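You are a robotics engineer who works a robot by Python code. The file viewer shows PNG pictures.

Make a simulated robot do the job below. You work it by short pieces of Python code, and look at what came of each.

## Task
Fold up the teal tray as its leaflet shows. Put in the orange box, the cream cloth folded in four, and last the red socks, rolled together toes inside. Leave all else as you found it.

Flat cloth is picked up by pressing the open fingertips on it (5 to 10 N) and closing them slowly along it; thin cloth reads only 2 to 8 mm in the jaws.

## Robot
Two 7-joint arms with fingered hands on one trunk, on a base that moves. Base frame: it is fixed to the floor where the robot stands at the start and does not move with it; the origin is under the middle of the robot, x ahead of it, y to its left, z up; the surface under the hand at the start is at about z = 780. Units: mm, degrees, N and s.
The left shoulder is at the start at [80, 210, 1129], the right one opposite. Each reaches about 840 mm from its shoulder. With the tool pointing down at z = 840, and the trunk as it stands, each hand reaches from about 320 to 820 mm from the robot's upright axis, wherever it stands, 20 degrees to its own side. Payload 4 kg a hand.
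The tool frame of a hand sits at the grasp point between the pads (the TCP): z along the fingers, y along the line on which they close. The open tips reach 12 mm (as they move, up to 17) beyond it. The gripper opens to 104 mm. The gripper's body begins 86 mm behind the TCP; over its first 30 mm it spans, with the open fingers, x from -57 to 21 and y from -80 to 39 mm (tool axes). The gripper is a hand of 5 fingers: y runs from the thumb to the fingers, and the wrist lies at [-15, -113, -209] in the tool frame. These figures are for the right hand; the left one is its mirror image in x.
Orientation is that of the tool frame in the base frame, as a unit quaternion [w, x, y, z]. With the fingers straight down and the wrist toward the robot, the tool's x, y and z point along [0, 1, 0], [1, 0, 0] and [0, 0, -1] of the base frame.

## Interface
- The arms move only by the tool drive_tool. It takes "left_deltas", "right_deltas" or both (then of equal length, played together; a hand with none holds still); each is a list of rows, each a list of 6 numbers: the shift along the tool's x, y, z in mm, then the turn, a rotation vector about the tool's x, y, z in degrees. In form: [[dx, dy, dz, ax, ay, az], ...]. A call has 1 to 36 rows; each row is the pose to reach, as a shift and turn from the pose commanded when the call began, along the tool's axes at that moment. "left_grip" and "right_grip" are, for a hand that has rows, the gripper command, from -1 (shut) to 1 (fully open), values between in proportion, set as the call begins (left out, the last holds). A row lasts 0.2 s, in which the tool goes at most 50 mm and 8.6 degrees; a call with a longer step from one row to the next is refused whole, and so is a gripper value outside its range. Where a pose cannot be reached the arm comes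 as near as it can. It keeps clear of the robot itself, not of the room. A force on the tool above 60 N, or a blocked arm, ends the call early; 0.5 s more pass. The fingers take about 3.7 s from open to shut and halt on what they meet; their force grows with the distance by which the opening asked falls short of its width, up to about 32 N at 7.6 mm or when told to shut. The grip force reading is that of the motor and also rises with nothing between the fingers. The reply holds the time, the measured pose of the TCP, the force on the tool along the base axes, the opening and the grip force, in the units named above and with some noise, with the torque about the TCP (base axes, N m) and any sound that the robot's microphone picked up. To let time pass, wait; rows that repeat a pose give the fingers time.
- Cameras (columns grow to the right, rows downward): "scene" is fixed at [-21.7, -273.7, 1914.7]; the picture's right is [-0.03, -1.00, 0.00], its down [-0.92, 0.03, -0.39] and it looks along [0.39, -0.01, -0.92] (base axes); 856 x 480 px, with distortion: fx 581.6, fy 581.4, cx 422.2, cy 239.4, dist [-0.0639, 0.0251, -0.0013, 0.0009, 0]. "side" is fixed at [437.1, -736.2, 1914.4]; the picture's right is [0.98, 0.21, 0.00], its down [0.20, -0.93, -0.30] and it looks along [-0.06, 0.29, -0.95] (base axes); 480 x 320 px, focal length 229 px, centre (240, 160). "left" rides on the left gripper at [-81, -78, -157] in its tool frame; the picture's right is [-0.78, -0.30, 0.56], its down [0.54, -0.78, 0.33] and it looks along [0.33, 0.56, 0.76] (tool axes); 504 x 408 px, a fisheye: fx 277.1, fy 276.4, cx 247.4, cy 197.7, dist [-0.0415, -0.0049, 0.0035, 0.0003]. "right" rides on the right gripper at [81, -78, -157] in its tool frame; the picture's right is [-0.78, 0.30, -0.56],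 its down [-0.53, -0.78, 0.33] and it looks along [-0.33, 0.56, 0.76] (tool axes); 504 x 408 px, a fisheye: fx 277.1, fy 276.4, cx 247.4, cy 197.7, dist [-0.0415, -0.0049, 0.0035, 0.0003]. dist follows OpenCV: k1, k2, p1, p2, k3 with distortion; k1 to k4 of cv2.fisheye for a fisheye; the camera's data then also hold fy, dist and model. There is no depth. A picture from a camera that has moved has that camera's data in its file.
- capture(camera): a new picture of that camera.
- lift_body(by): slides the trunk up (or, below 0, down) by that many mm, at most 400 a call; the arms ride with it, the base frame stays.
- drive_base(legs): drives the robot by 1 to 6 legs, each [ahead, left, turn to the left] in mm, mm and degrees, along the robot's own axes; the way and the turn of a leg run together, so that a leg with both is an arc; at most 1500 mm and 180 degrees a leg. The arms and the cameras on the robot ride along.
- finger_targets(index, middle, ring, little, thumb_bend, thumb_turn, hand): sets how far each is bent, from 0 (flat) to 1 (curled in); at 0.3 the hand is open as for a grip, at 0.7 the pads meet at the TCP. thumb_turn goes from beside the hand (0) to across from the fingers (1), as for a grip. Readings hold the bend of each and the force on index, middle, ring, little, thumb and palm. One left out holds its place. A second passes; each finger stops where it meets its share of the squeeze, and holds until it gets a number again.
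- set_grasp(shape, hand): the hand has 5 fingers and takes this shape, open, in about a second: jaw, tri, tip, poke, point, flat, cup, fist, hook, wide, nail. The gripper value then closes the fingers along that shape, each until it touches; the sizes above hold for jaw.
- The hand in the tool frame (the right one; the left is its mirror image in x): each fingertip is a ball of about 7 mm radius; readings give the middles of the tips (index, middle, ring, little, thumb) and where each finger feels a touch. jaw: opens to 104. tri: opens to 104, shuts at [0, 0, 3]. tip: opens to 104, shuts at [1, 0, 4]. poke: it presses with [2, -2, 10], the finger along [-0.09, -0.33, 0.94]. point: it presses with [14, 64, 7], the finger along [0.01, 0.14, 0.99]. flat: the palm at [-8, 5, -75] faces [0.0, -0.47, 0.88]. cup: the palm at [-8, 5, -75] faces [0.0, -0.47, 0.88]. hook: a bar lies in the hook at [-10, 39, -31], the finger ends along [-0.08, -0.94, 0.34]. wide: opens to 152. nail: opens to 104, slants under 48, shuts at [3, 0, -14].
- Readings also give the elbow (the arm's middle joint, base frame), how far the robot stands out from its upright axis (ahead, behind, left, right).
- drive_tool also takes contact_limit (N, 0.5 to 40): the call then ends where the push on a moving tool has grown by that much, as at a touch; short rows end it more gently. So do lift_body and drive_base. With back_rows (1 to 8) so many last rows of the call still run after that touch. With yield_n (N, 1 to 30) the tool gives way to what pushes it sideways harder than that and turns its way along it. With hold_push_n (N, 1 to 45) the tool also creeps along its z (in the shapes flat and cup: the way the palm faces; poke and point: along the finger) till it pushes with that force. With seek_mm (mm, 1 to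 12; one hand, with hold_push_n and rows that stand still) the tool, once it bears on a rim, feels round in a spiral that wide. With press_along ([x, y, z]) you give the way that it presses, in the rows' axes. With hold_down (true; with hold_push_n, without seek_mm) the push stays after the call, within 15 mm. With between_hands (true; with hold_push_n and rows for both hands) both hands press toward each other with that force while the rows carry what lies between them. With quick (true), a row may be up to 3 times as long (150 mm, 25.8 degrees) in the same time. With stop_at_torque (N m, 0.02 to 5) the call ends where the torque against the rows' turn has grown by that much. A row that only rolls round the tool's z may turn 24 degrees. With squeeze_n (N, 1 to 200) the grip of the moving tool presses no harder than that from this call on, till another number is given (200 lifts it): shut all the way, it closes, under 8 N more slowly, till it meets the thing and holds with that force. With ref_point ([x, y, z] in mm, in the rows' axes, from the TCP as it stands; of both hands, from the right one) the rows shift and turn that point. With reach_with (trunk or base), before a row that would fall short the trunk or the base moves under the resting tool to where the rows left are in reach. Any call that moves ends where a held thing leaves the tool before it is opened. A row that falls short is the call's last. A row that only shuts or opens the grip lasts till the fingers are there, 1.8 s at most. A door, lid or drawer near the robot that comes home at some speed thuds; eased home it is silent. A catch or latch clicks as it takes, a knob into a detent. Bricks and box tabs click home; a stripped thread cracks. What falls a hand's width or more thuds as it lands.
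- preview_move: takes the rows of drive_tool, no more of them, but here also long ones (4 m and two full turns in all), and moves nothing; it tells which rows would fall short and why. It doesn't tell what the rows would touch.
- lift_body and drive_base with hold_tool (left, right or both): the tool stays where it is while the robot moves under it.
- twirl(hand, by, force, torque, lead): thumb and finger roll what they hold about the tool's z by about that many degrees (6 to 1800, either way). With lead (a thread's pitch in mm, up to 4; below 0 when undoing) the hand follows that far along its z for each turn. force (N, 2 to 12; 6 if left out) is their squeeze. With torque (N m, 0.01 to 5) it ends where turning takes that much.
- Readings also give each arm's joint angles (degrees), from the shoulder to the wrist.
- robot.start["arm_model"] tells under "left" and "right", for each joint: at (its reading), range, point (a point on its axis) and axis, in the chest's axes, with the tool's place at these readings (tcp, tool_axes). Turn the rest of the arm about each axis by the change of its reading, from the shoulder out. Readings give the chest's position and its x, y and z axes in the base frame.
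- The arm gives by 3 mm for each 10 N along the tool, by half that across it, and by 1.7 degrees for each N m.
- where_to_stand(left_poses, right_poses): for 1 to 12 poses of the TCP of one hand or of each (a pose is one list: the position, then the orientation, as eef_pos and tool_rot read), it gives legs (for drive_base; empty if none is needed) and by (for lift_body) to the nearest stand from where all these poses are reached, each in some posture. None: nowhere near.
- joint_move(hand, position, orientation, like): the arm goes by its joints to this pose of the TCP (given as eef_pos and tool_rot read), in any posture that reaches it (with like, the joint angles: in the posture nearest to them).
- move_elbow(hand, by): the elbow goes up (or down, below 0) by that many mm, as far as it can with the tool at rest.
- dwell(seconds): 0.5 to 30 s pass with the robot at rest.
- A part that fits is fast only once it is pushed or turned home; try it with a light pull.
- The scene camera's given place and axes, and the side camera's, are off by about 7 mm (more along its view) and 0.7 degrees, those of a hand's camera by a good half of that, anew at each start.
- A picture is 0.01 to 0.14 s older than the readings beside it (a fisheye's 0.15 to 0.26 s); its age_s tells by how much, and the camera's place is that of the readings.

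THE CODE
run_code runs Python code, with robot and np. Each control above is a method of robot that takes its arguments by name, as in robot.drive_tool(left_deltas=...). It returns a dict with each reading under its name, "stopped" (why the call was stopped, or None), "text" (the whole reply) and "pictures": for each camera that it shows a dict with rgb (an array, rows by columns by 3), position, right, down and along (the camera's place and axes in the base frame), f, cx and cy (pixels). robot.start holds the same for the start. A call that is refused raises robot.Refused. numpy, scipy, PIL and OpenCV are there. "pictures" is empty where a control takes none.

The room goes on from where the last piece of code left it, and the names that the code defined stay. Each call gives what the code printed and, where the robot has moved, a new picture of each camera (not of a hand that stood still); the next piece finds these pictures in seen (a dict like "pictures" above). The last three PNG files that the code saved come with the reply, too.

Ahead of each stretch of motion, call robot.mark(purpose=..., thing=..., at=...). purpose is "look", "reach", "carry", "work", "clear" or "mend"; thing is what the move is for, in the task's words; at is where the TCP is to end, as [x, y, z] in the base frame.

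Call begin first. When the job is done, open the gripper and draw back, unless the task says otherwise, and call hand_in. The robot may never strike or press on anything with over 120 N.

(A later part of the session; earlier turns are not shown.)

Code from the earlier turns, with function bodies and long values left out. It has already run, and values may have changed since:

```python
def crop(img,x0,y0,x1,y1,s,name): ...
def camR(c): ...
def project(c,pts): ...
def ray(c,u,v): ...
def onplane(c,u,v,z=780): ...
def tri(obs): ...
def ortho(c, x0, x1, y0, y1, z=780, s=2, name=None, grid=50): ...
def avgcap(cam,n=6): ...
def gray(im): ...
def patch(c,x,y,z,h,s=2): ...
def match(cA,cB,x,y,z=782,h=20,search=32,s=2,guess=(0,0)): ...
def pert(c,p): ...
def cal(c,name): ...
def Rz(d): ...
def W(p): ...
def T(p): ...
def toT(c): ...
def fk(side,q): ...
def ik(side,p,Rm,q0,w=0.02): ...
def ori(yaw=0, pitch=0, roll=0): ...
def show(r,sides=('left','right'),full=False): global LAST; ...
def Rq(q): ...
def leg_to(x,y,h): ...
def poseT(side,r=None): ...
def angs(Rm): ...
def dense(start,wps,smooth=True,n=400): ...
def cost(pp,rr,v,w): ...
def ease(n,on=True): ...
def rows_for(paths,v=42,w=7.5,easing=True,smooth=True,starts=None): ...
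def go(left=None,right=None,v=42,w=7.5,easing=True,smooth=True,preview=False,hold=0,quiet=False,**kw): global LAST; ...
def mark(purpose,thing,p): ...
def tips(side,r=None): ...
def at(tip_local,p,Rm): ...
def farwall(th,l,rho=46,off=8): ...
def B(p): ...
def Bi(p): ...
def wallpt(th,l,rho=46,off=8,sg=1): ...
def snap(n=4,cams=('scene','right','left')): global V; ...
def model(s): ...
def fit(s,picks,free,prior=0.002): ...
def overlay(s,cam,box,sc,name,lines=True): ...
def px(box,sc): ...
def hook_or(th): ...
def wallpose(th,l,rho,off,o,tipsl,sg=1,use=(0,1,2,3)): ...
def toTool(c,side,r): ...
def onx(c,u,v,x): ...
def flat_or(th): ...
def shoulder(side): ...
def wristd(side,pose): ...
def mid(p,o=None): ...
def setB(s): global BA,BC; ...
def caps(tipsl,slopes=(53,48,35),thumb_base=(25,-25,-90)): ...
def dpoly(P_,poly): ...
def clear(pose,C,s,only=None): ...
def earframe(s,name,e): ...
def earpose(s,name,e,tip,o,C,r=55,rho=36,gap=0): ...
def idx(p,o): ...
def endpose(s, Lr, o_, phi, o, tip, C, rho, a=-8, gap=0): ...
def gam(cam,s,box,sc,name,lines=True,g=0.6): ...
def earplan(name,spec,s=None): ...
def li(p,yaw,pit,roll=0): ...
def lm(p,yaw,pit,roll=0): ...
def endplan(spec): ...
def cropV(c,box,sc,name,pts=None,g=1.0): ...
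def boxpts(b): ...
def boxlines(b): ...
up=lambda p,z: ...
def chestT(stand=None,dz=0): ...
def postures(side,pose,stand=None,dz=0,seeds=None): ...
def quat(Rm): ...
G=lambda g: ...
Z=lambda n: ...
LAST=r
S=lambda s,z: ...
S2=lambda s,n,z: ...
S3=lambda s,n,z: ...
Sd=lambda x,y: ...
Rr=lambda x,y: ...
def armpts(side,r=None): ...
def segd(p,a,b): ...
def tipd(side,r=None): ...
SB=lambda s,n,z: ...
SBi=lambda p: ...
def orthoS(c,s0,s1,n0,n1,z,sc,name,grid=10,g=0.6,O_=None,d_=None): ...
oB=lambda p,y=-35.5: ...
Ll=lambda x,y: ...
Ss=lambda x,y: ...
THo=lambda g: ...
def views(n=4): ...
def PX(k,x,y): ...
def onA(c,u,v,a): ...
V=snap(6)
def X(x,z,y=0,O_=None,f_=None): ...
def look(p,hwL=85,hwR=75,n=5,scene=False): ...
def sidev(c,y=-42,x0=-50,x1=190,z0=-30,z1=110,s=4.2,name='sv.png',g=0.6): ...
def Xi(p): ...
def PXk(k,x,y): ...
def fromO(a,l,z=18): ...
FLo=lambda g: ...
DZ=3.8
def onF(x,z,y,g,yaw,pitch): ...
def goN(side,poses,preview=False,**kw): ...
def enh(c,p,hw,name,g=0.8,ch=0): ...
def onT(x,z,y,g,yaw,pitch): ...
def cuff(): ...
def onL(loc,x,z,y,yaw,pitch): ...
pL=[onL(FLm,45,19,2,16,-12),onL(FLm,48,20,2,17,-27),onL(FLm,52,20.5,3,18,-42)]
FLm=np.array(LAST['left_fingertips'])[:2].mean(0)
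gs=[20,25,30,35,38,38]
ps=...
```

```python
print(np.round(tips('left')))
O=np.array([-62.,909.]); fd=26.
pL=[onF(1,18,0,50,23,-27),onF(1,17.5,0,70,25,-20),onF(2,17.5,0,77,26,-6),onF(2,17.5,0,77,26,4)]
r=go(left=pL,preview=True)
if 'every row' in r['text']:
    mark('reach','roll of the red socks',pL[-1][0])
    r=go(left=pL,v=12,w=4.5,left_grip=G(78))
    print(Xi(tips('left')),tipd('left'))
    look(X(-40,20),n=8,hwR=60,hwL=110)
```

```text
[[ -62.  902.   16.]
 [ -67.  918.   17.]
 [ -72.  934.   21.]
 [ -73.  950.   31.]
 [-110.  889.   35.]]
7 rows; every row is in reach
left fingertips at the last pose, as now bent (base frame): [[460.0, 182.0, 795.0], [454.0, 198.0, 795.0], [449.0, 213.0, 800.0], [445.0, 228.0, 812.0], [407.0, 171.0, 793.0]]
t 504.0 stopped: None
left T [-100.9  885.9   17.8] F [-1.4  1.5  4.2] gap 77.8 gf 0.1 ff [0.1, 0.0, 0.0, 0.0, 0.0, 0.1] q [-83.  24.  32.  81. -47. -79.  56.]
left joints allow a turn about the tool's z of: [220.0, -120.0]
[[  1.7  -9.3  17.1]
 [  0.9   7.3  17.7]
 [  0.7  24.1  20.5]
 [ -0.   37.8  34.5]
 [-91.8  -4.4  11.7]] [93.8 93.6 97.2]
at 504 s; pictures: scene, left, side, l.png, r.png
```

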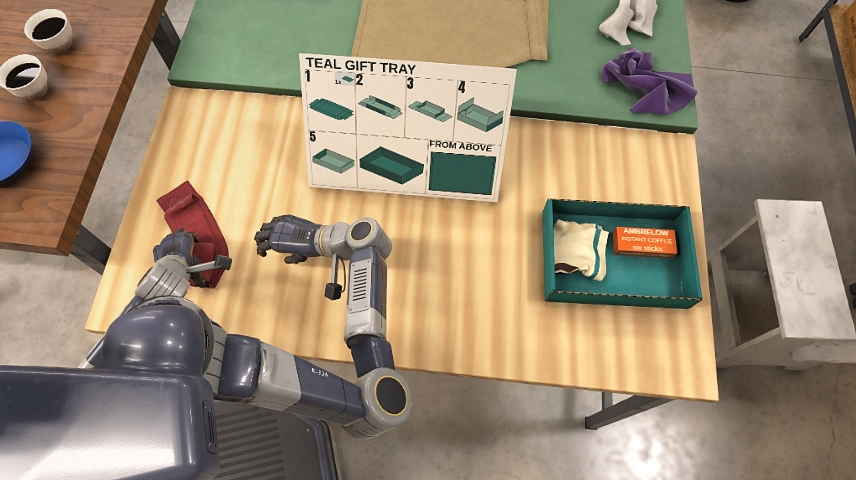

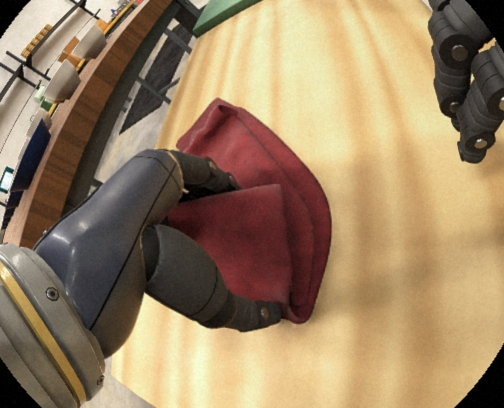

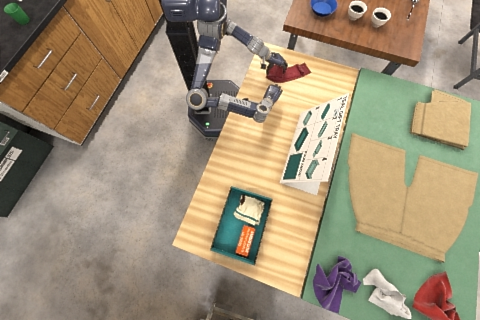

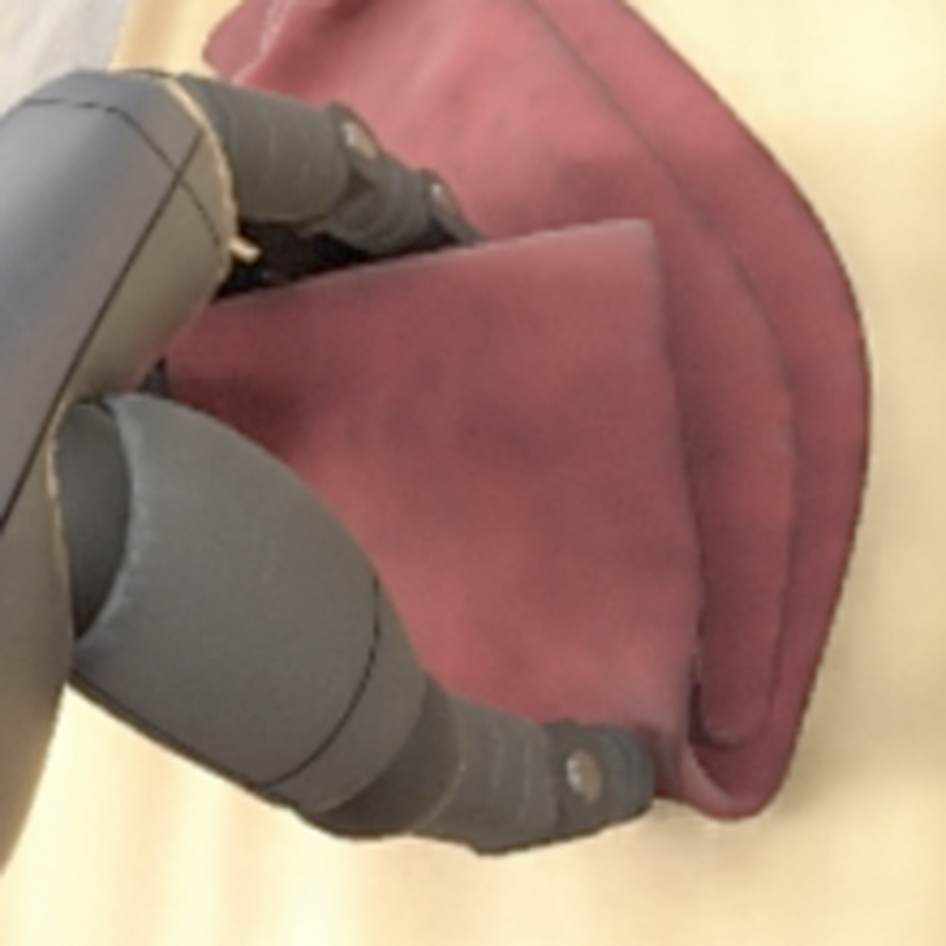

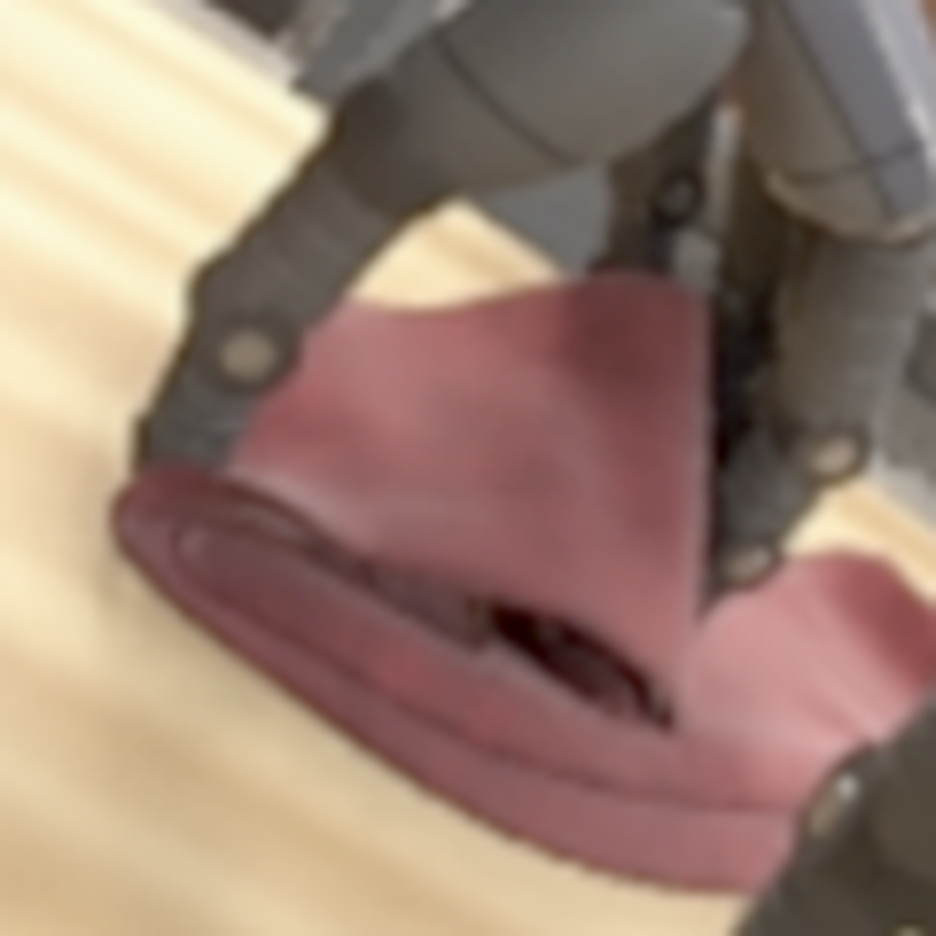

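```python
O=np.array([-80.,898.]); fd=7.
print(Xi(tips('left')))
pL=[onT(-56,30,-18,72,24,-8),onT(-34,44,-8,58,19,-17),onT(-4,45,0,42,13,-22)]
r=go(left=pL,preview=True)
if 'every row' in r['text']:
    mark('mend','roll of the red socks (too loose)',pL[-1][0])
    r=go(left=pL,v=12,w=4.5,left_grip=G(42))
    print(Xi(tips('left')),tipd('left'))
    look(X(-20,20),n=10,hwR=60,hwL=110); sidev(V['right'],x0=-130,x1=110,y=-30)
```

```text
[[ 23.9   0.5  17.1]
 [ 17.7  16.   17.7]
 [ 12.   31.8  20.5]
 [  6.9  44.4  34.5]
 [-66.1 -25.4  11.7]]
6 rows; every row is in reach
left fingertips at the last pose, as now bent (base frame): [[520.0, 187.0, 795.0], [519.0, 204.0, 795.0], [518.0, 220.0, 798.0], [521.0, 235.0, 811.0], [434.0, 185.0, 831.0]]
t 506.3 stopped: None
left T [-56.9 903.5  36.7] F [-2.1 -1.  -0.2] gap 24.0 gf 0.6 ff [0.0, 0.1, 0.0, 0.0, 0.0, 0.1] q [-63.  45.  38.  65. -32. -88.  20.]
left joints allow a turn about the tool's z of: [110.0, -60.0]
[[40.6 -1.6 26.4]
 [37.1 15.2 26. ]
 [32.9 31.3 30.9]
 [37.9 46.8 43.1]
 [ 3.2 -0.  41.7]] [40.5 40.4 44.6]
at 506 s; pictures: scene, left, side, l.png, r.png, sv.png
```

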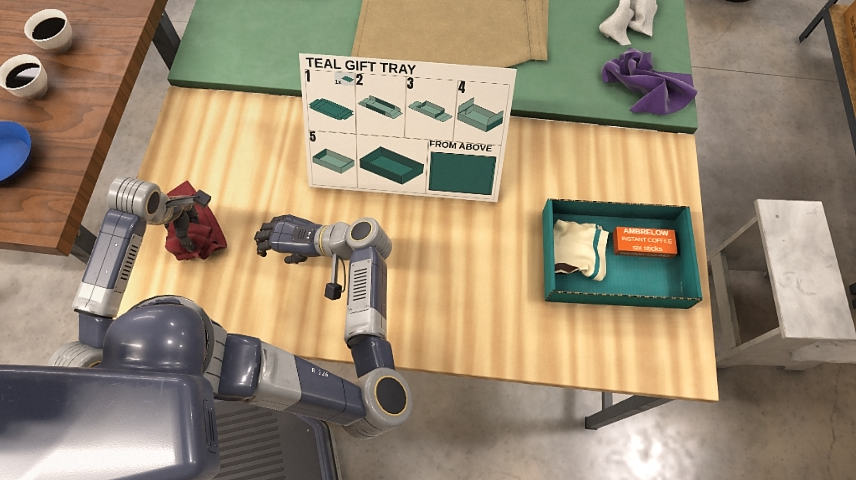

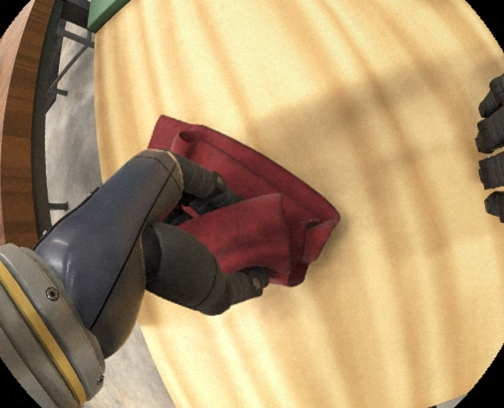

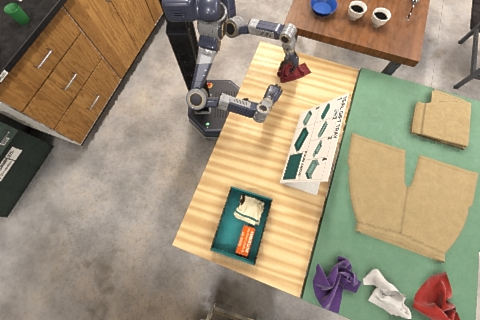

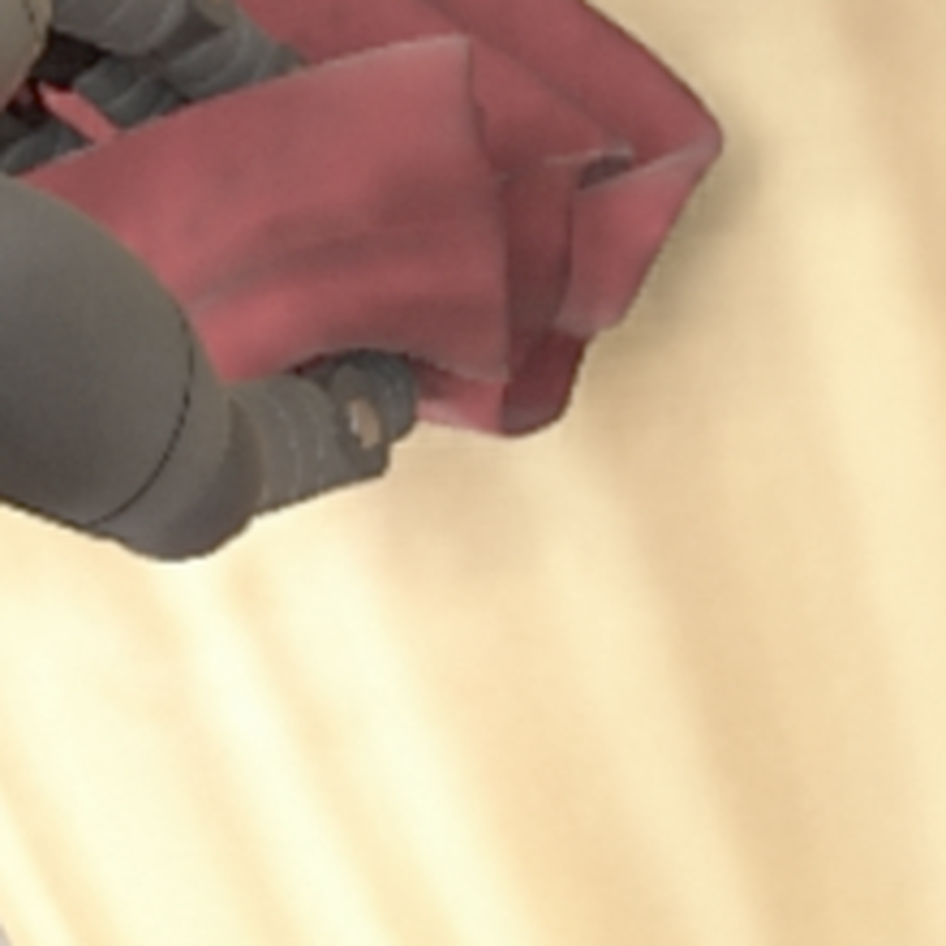

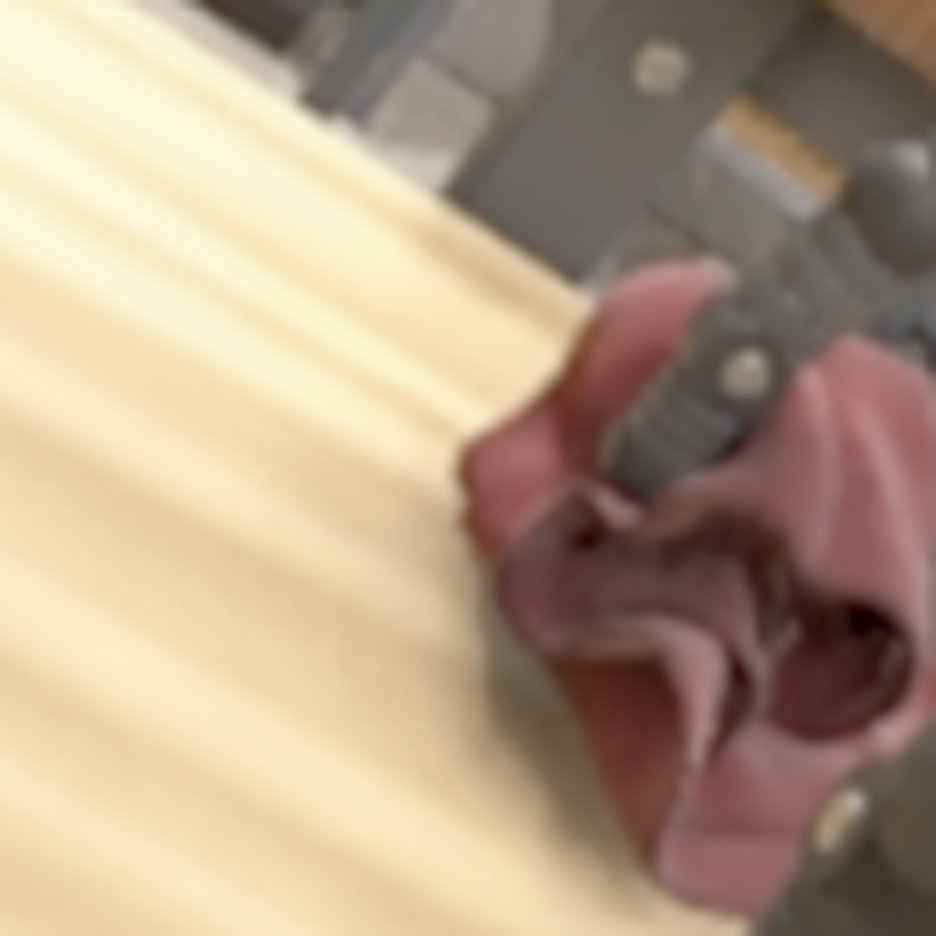

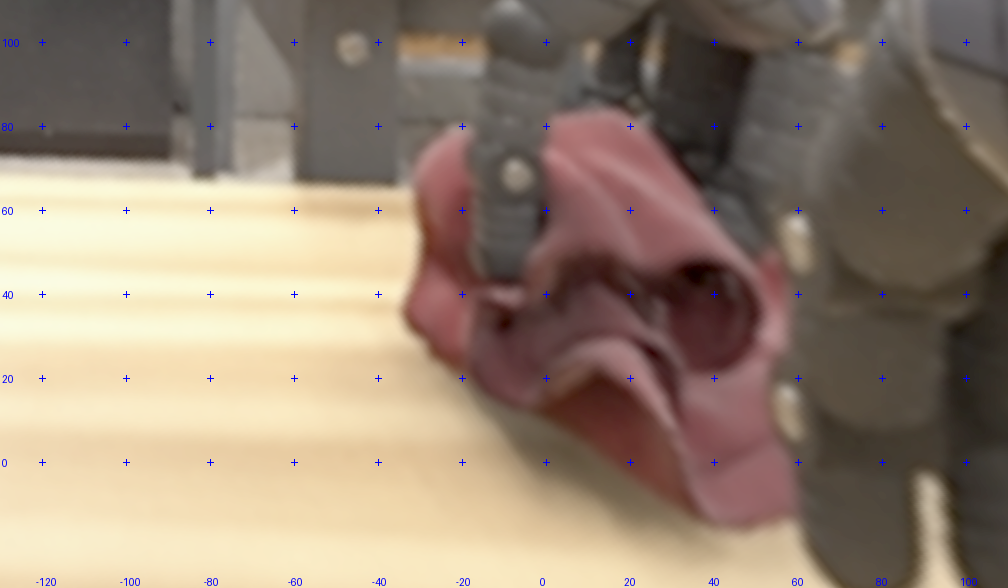

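```python
pL=[onT(-34,38,-10,45,18,-17),onT(-62,24,-22,68,22,-6),onT(-84,16,-27,80,22,0),onT(-96,17,-28,90,20,0)]
mark('mend','roll of the red socks (heel pleated)',pL[-1][0])
r=go(left=pL,v=7,w=3.5,left_grip=G(92))
print(Xi(tips('left')),tipd('left'))
look(X(-30,20),n=6,hwR=65,hwL=115); sidev(V['right'],x0=-130,x1=110,y=-30)
```

```text
t 509.4 stopped: None
left T [-122.2  875.8   19.4] F [-0.3  1.2  2. ] gap 93.1 gf 0.0 ff [0.1, 0.0, 0.0, 0.0, 0.1, 0.0] q [-84.  22.  33.  86. -41. -81.  49.]
left joints allow a turn about the tool's z of: [220.0, -120.0]
[[  8.5 -10.3  14.9]
 [  4.    5.3  14.9]
 [  1.   21.8  19.9]
 [ -5.6  35.2  35.3]
 [-97.3 -29.1  16.5]] [107.4 107.  110.8]
at 510 s; pictures: scene, left, side, l.png, r.png, sv.png
```

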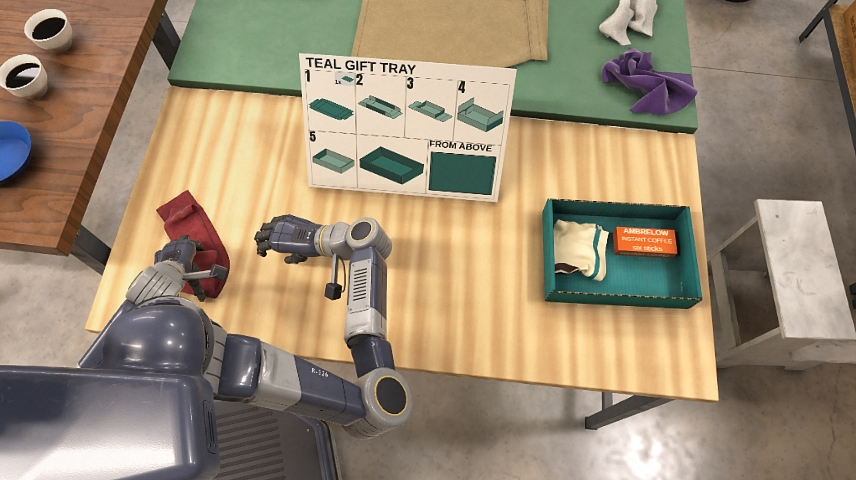

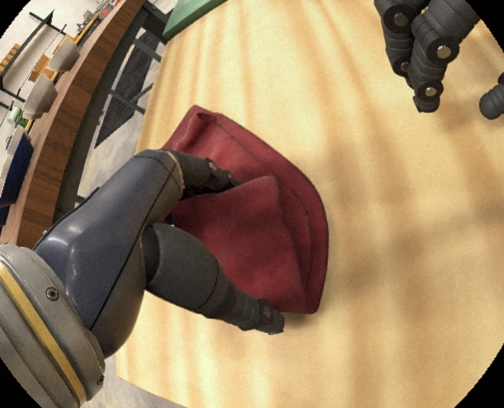

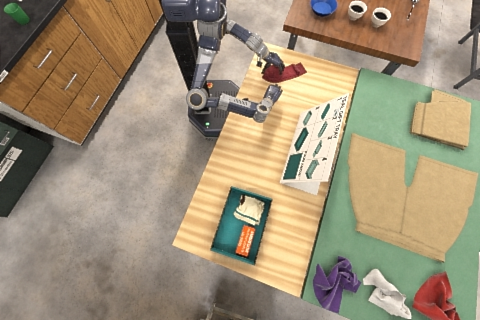

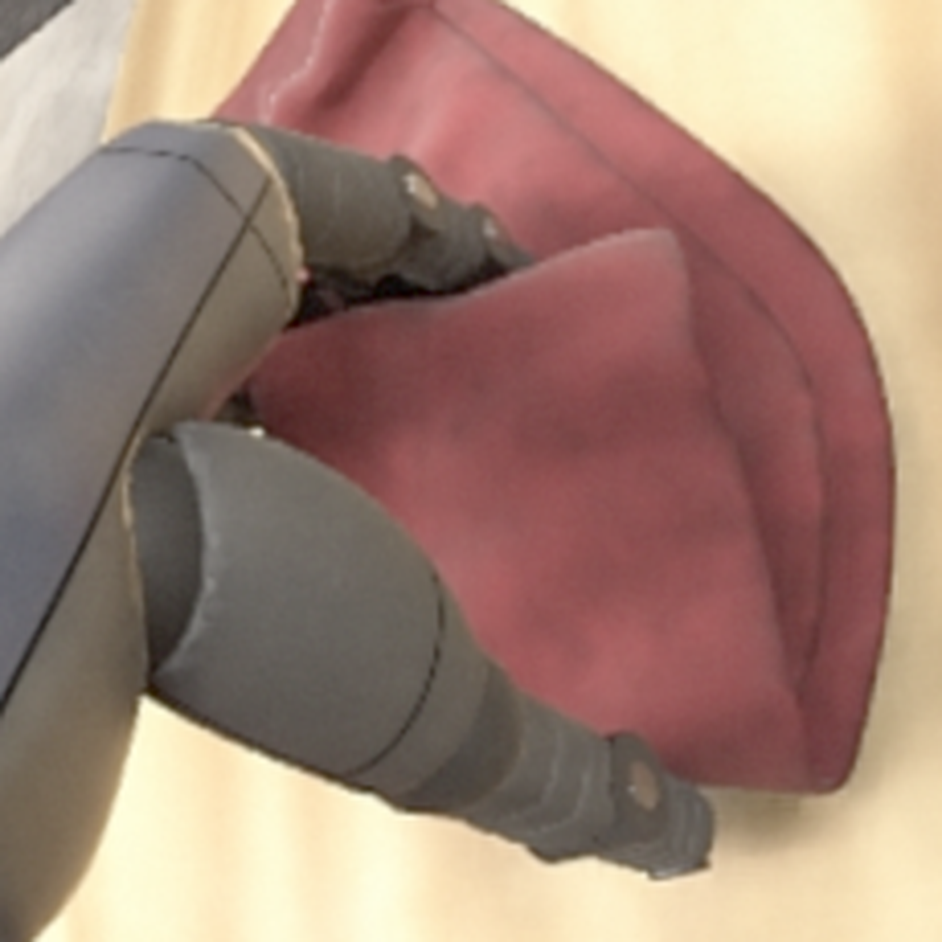

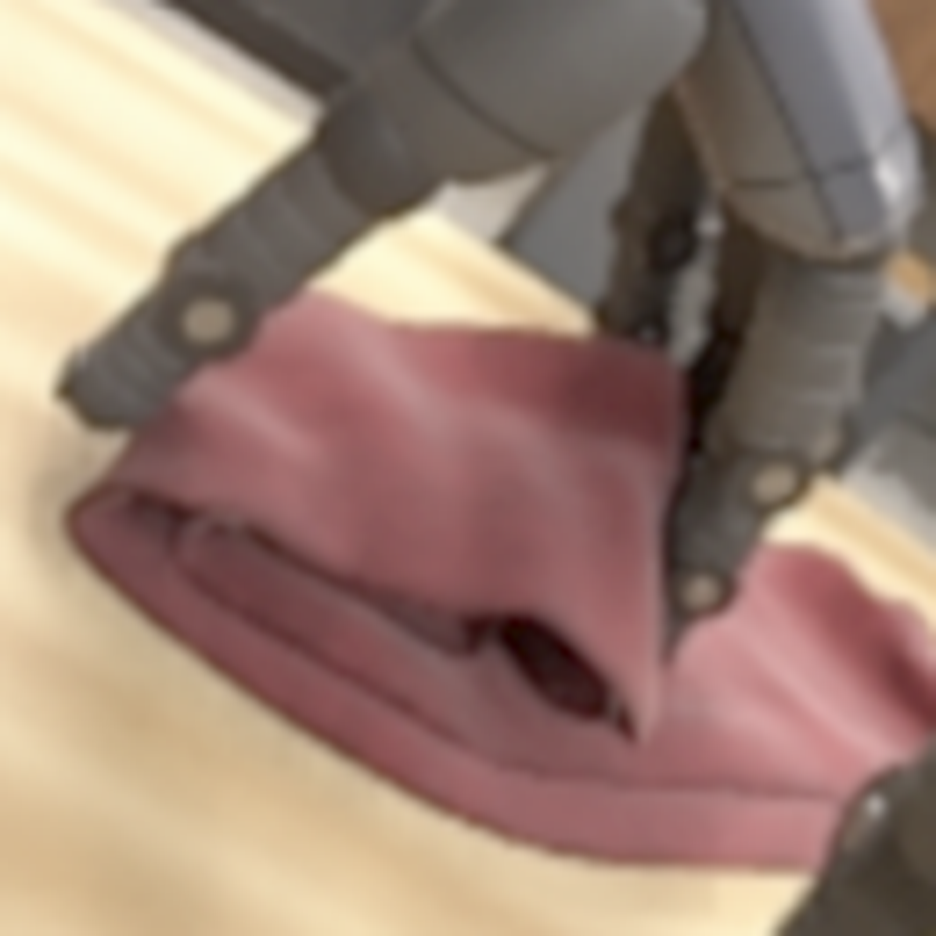

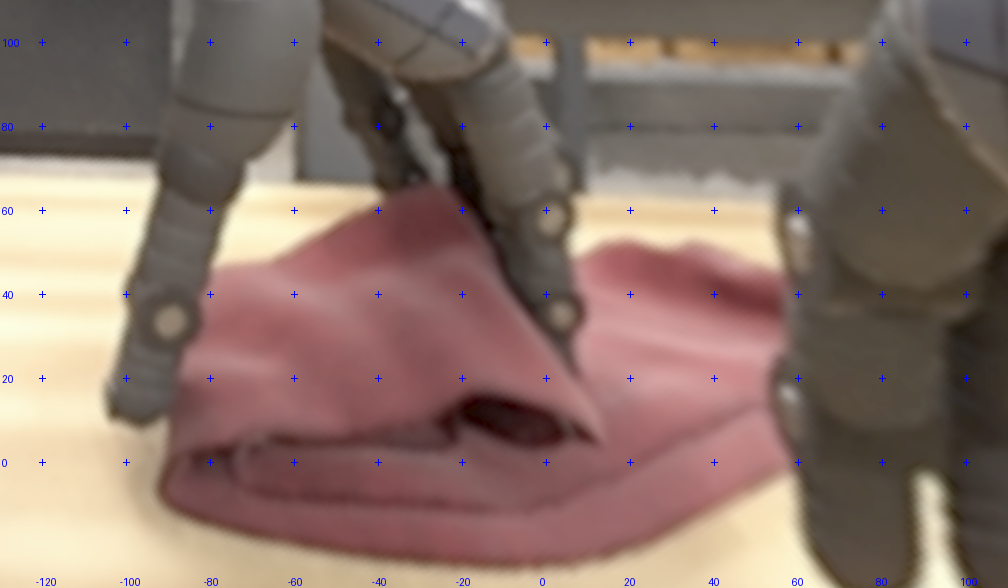

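```python
pL=[onT(-93,26,-28,90,20,0),onT(-88,52,-25,85,18,-3),onT(-50,58,-12,60,14,-8),onT(-22,52,-4,42,10,-10)]
mark('mend','roll of the red socks (too loose)',pL[-1][0])
r=go(left=pL[:2],v=16,w=4)
r=go(left=pL[2:],v=10,w=4,left_grip=G(42))
print(Xi(tips('left')),tipd('left'))
look(X(-40,20),n=10,hwR=65,hwL=115); sidev(V['right'],x0=-130,x1=110,y=-30)
ortho(V['scene'],-220,110,800,1040,z=15,s=3,name='o2.png',grid=50)
```

```text
t 510.7 stopped: None
left T [-116.2  877.3   52. ] F [-2.2  1.2 -0.8] gap 93.0 gf 0.0 ff [0.0, 0.0, 0.1, 0.1, 0.0, 0.0] q [-83.  28.  35.  88. -39. -85.  40.]
left joints allow a turn about the tool's z of: [220.0, -130.0]
t 512.4 stopped: None
left T [-73.2 895.3  48.6] F [-3.5  0.5  2.4] gap 41.2 gf 0.1 ff [0.0, 0.1, 0.1, 0.0, 0.1, 0.1] q [-71.  35.  36.  80. -32. -84.  22.]
left joints allow a turn about the tool's z of: [140.0, -90.0]
[[ 33.4  -8.2  38.9]
 [ 33.1  10.1  39.8]
 [ 33.4  26.3  43.5]
 [ 36.4  41.1  54.9]
 [-21.9  -5.1  51.3]] [56.8 58.2 64.1]
at 512 s; pictures: scene, left, side, r.png, sv.png, o2.png
```

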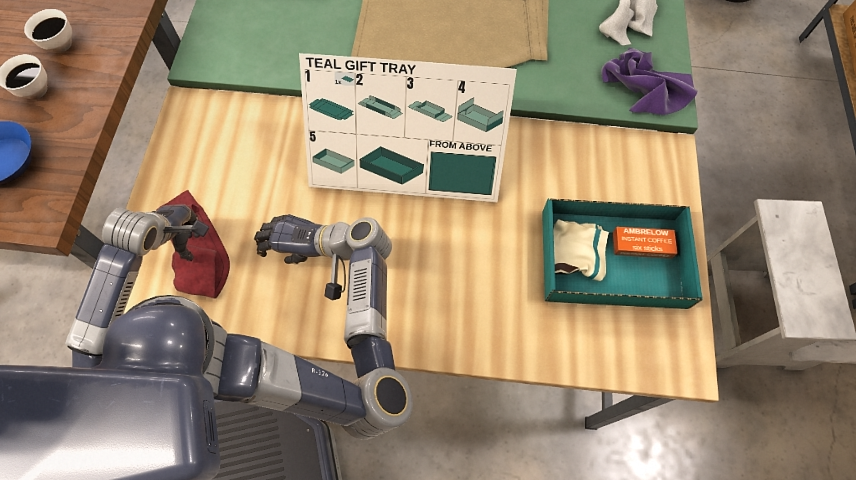

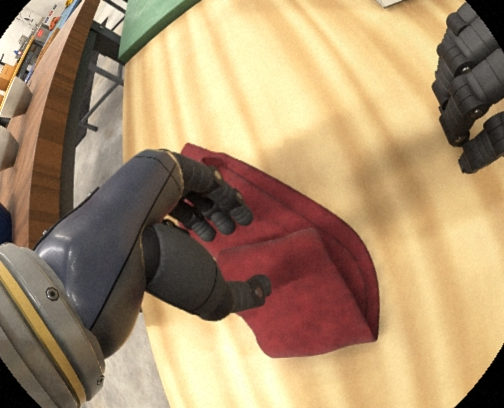

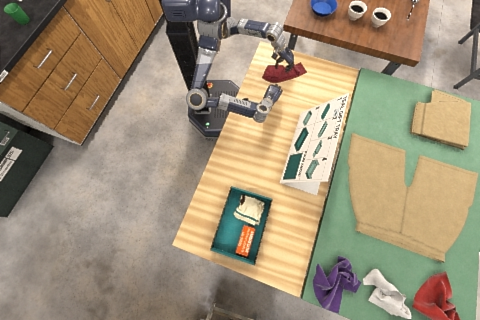

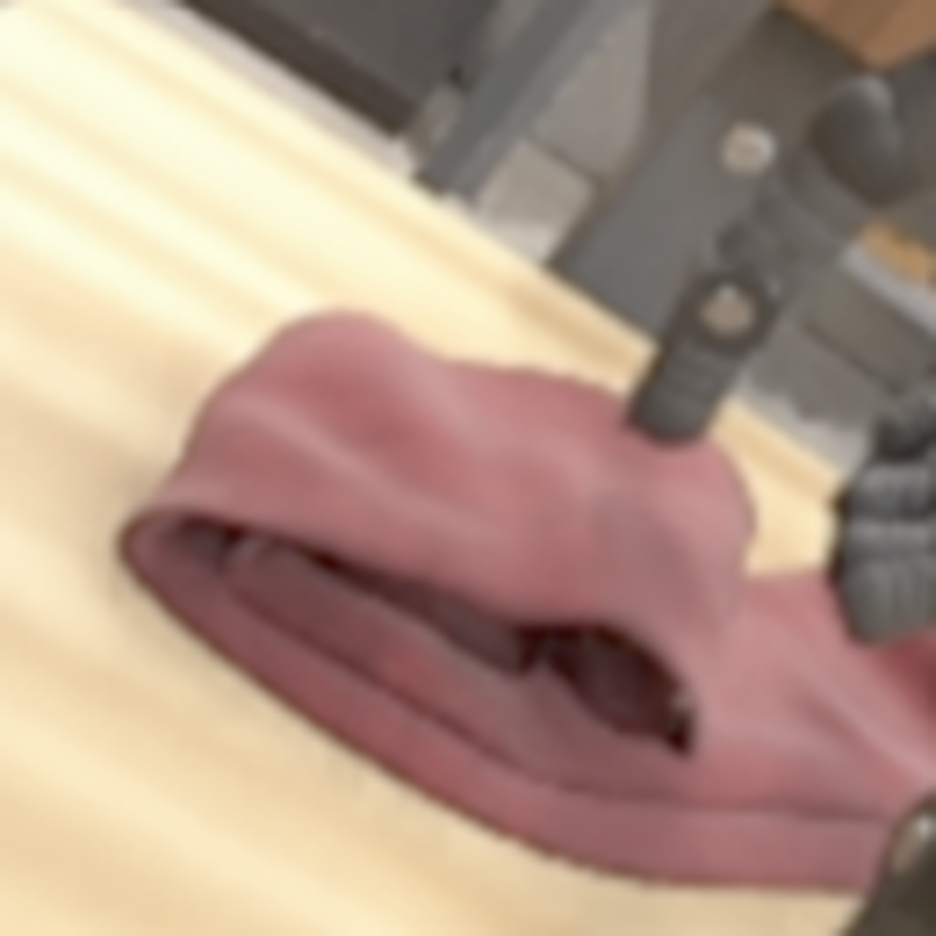

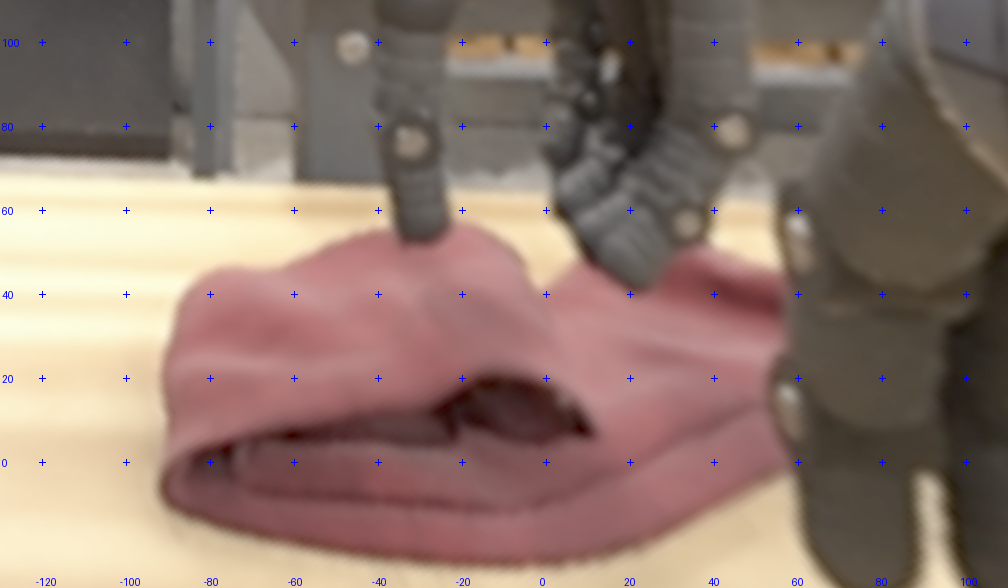

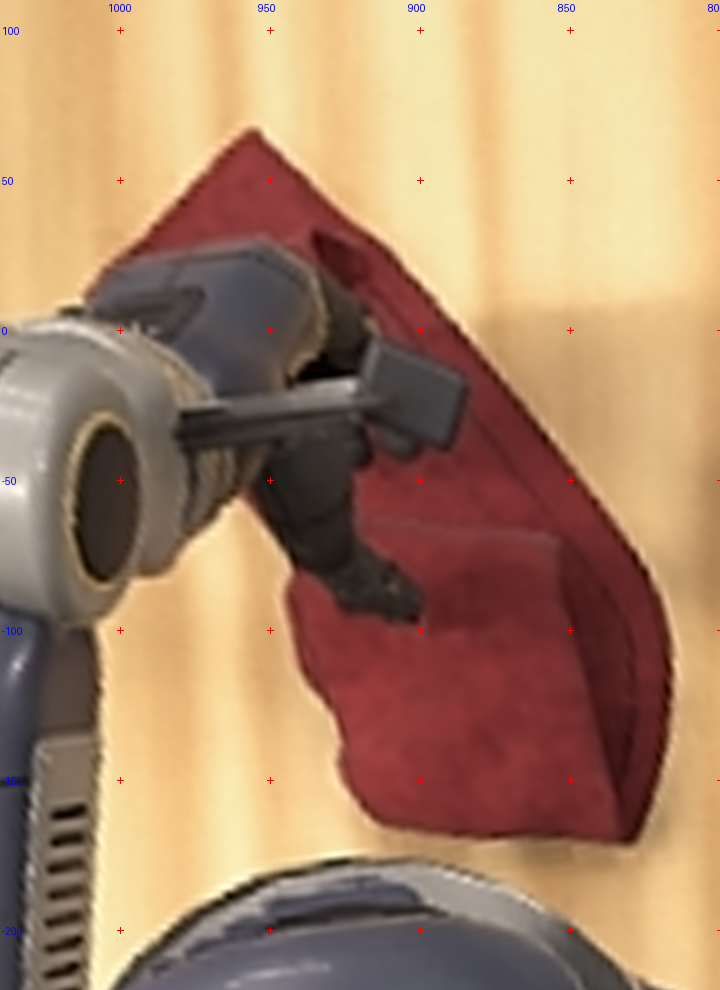

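```python
g=41
pL=[onF(26,26,-5,g,11,-11),onF(21,17.5,-6,g,12,-11)]
mark('mend','roll of the red socks (too loose)',X(-76,25,-14))
r=go(left=pL,v=12,w=4)
print(Xi(tips('left')))
r=go(left=[onF(-14,17.5,-9,g,14,-11),onF(-48,17.5,-12,g,15,-11)],v=8,w=4)
print(Xi(tips('left')),tipd('left'))
look(X(-80,20),n=10,hwR=65,hwL=115); sidev(V['right'],x0=-170,x1=70,y=-45); print(cuff())
```

```text
t 513.4 stopped: None
left T [-84.2 886.1  25.6] F [0.3 1.7 2.5] gap 41.9 gf 0.0 ff [0.1, 0.1, 0.0, 0.0, 0.1, 0.1] q [-73.  33.  36.  78. -32. -82.  27.]
left joints allow a turn about the tool's z of: [140.0, -90.0]
[[ 21.4 -15.2  15.6]
 [ 20.5   3.   16.4]
 [ 20.4  19.3  20.2]
 [ 23.1  34.1  31.6]
 [-34.5 -13.6  28.1]]
t 516.0 stopped: None
left T [-151.7  869.8   25.9] F [2.5 1.6 3.7] gap 41.9 gf 0.1 ff [0.0, 0.0, 0.1, 0.0, 0.0, 0.0] q [-85.  25.  37.  89. -32. -89.  38.]
left joints allow a turn about the tool's z of: [200.0, -130.0]
[[ -47.4  -21.8   15.8]
 [ -49.2   -4.1   16.8]
 [ -50.2   12.7   20.4]
 [ -48.2   27.7   31.8]
 [-103.3  -23.1   28.5]] [57.3 58.5 64.5]
58.0
at 516 s; pictures: scene, left, side, l.png, r.png, sv.png
```

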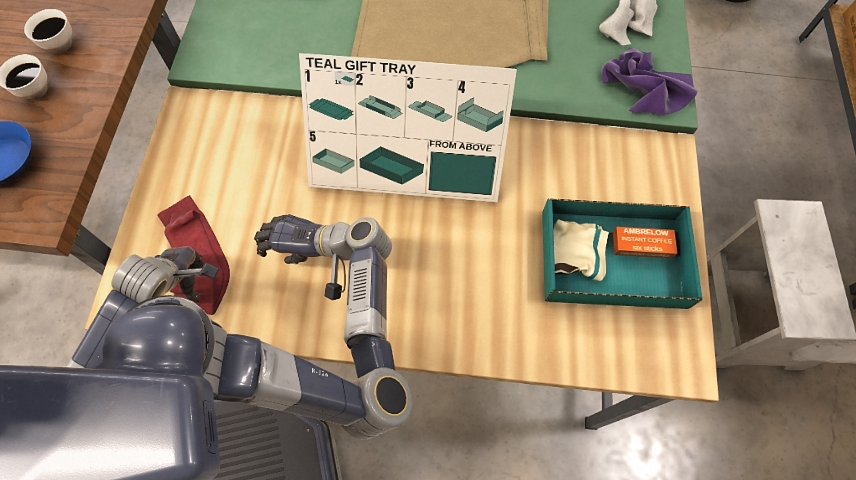

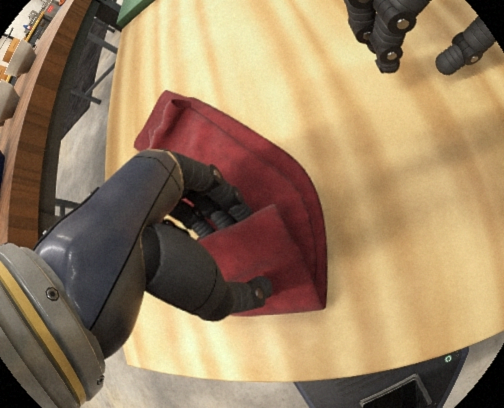

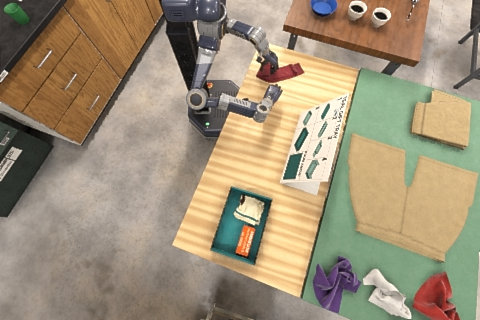

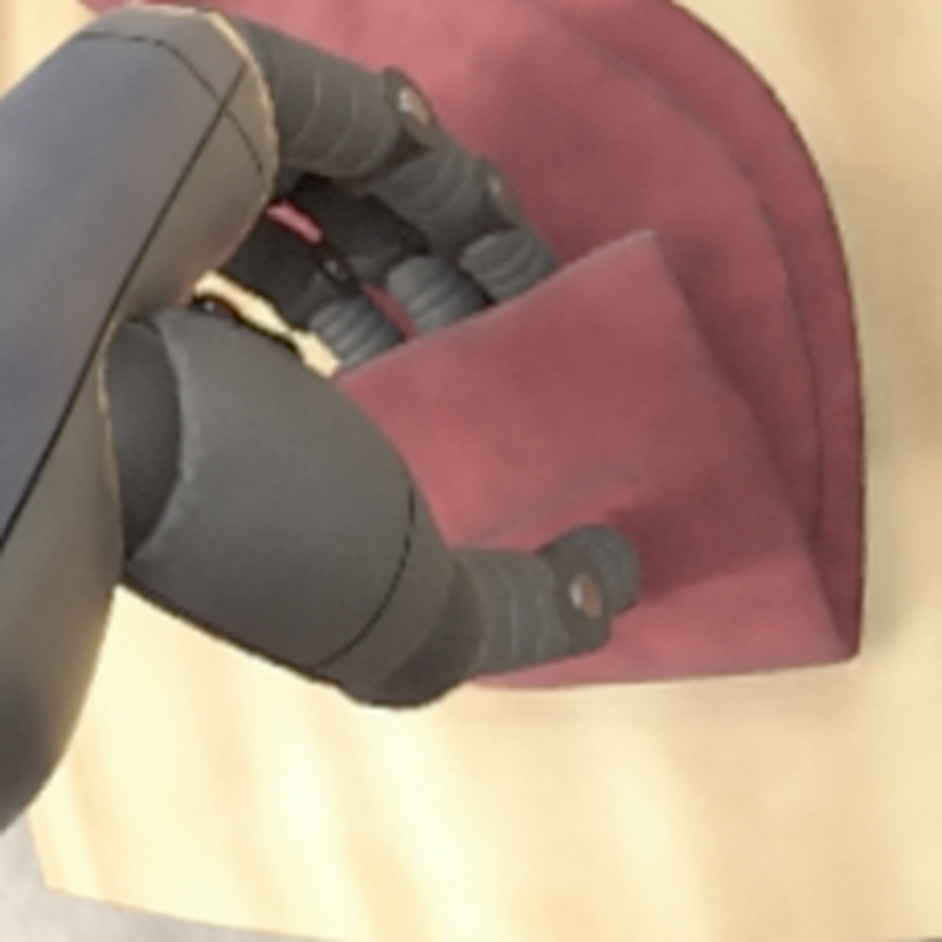

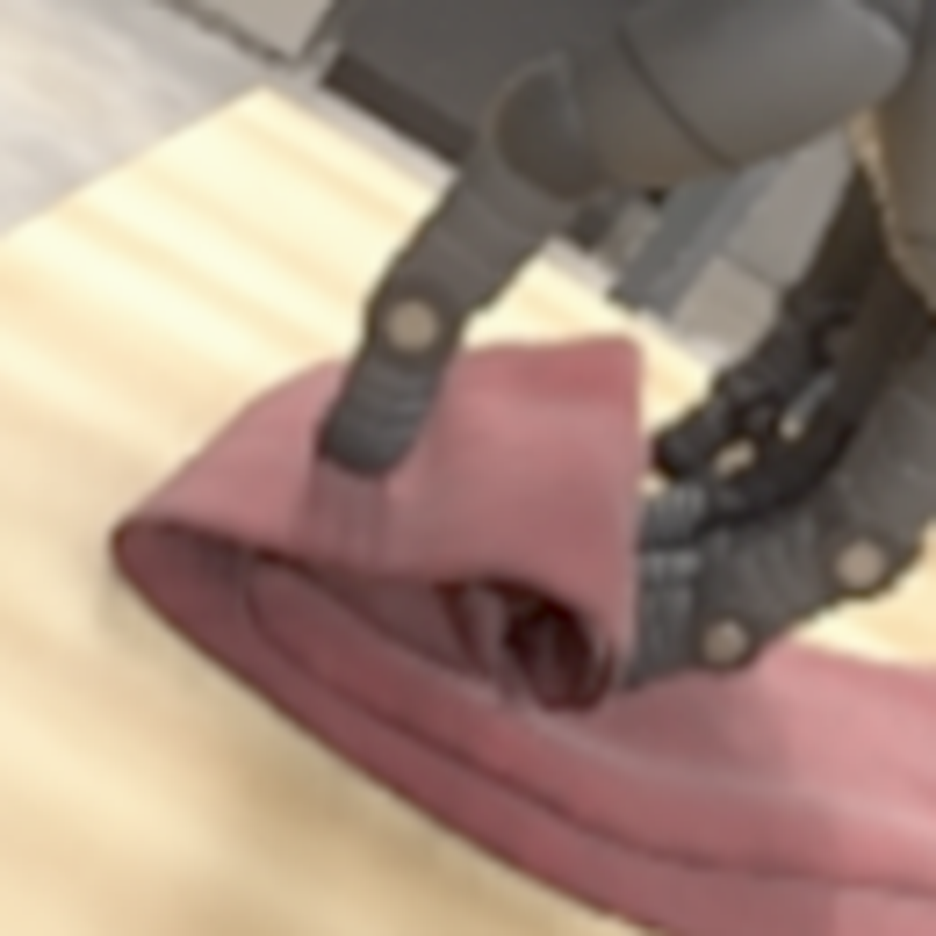

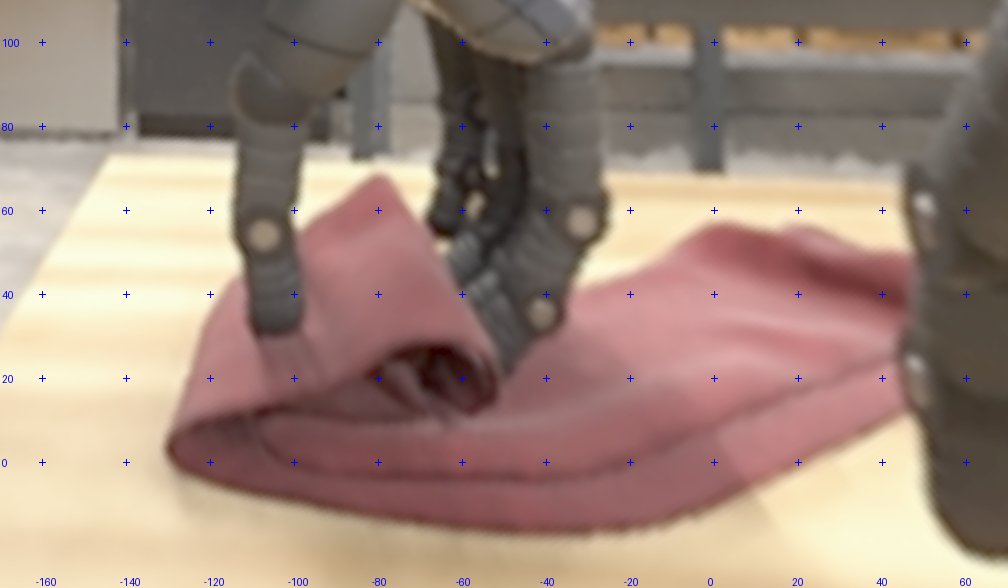

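```python
snap(20)
ortho(V['left'],-240,90,790,1030,z=15,s=3,name='o.png',grid=50)
ortho(V['scene'],-240,90,790,1030,z=10,s=3,name='o2.png',grid=50)
print(enh(V['right'],X(-85,20,-40),42,'r.png',g=0.7))
print(np.round(tips('left')))
```

```text
(115, 98, 11)
[[-124.  871.   16.]
 [-128.  888.   17.]
 [-131.  904.   20.]
 [-131.  920.   32.]
 [-180.  863.   28.]]
at 516 s; pictures: o.png, o2.png, r.png
```

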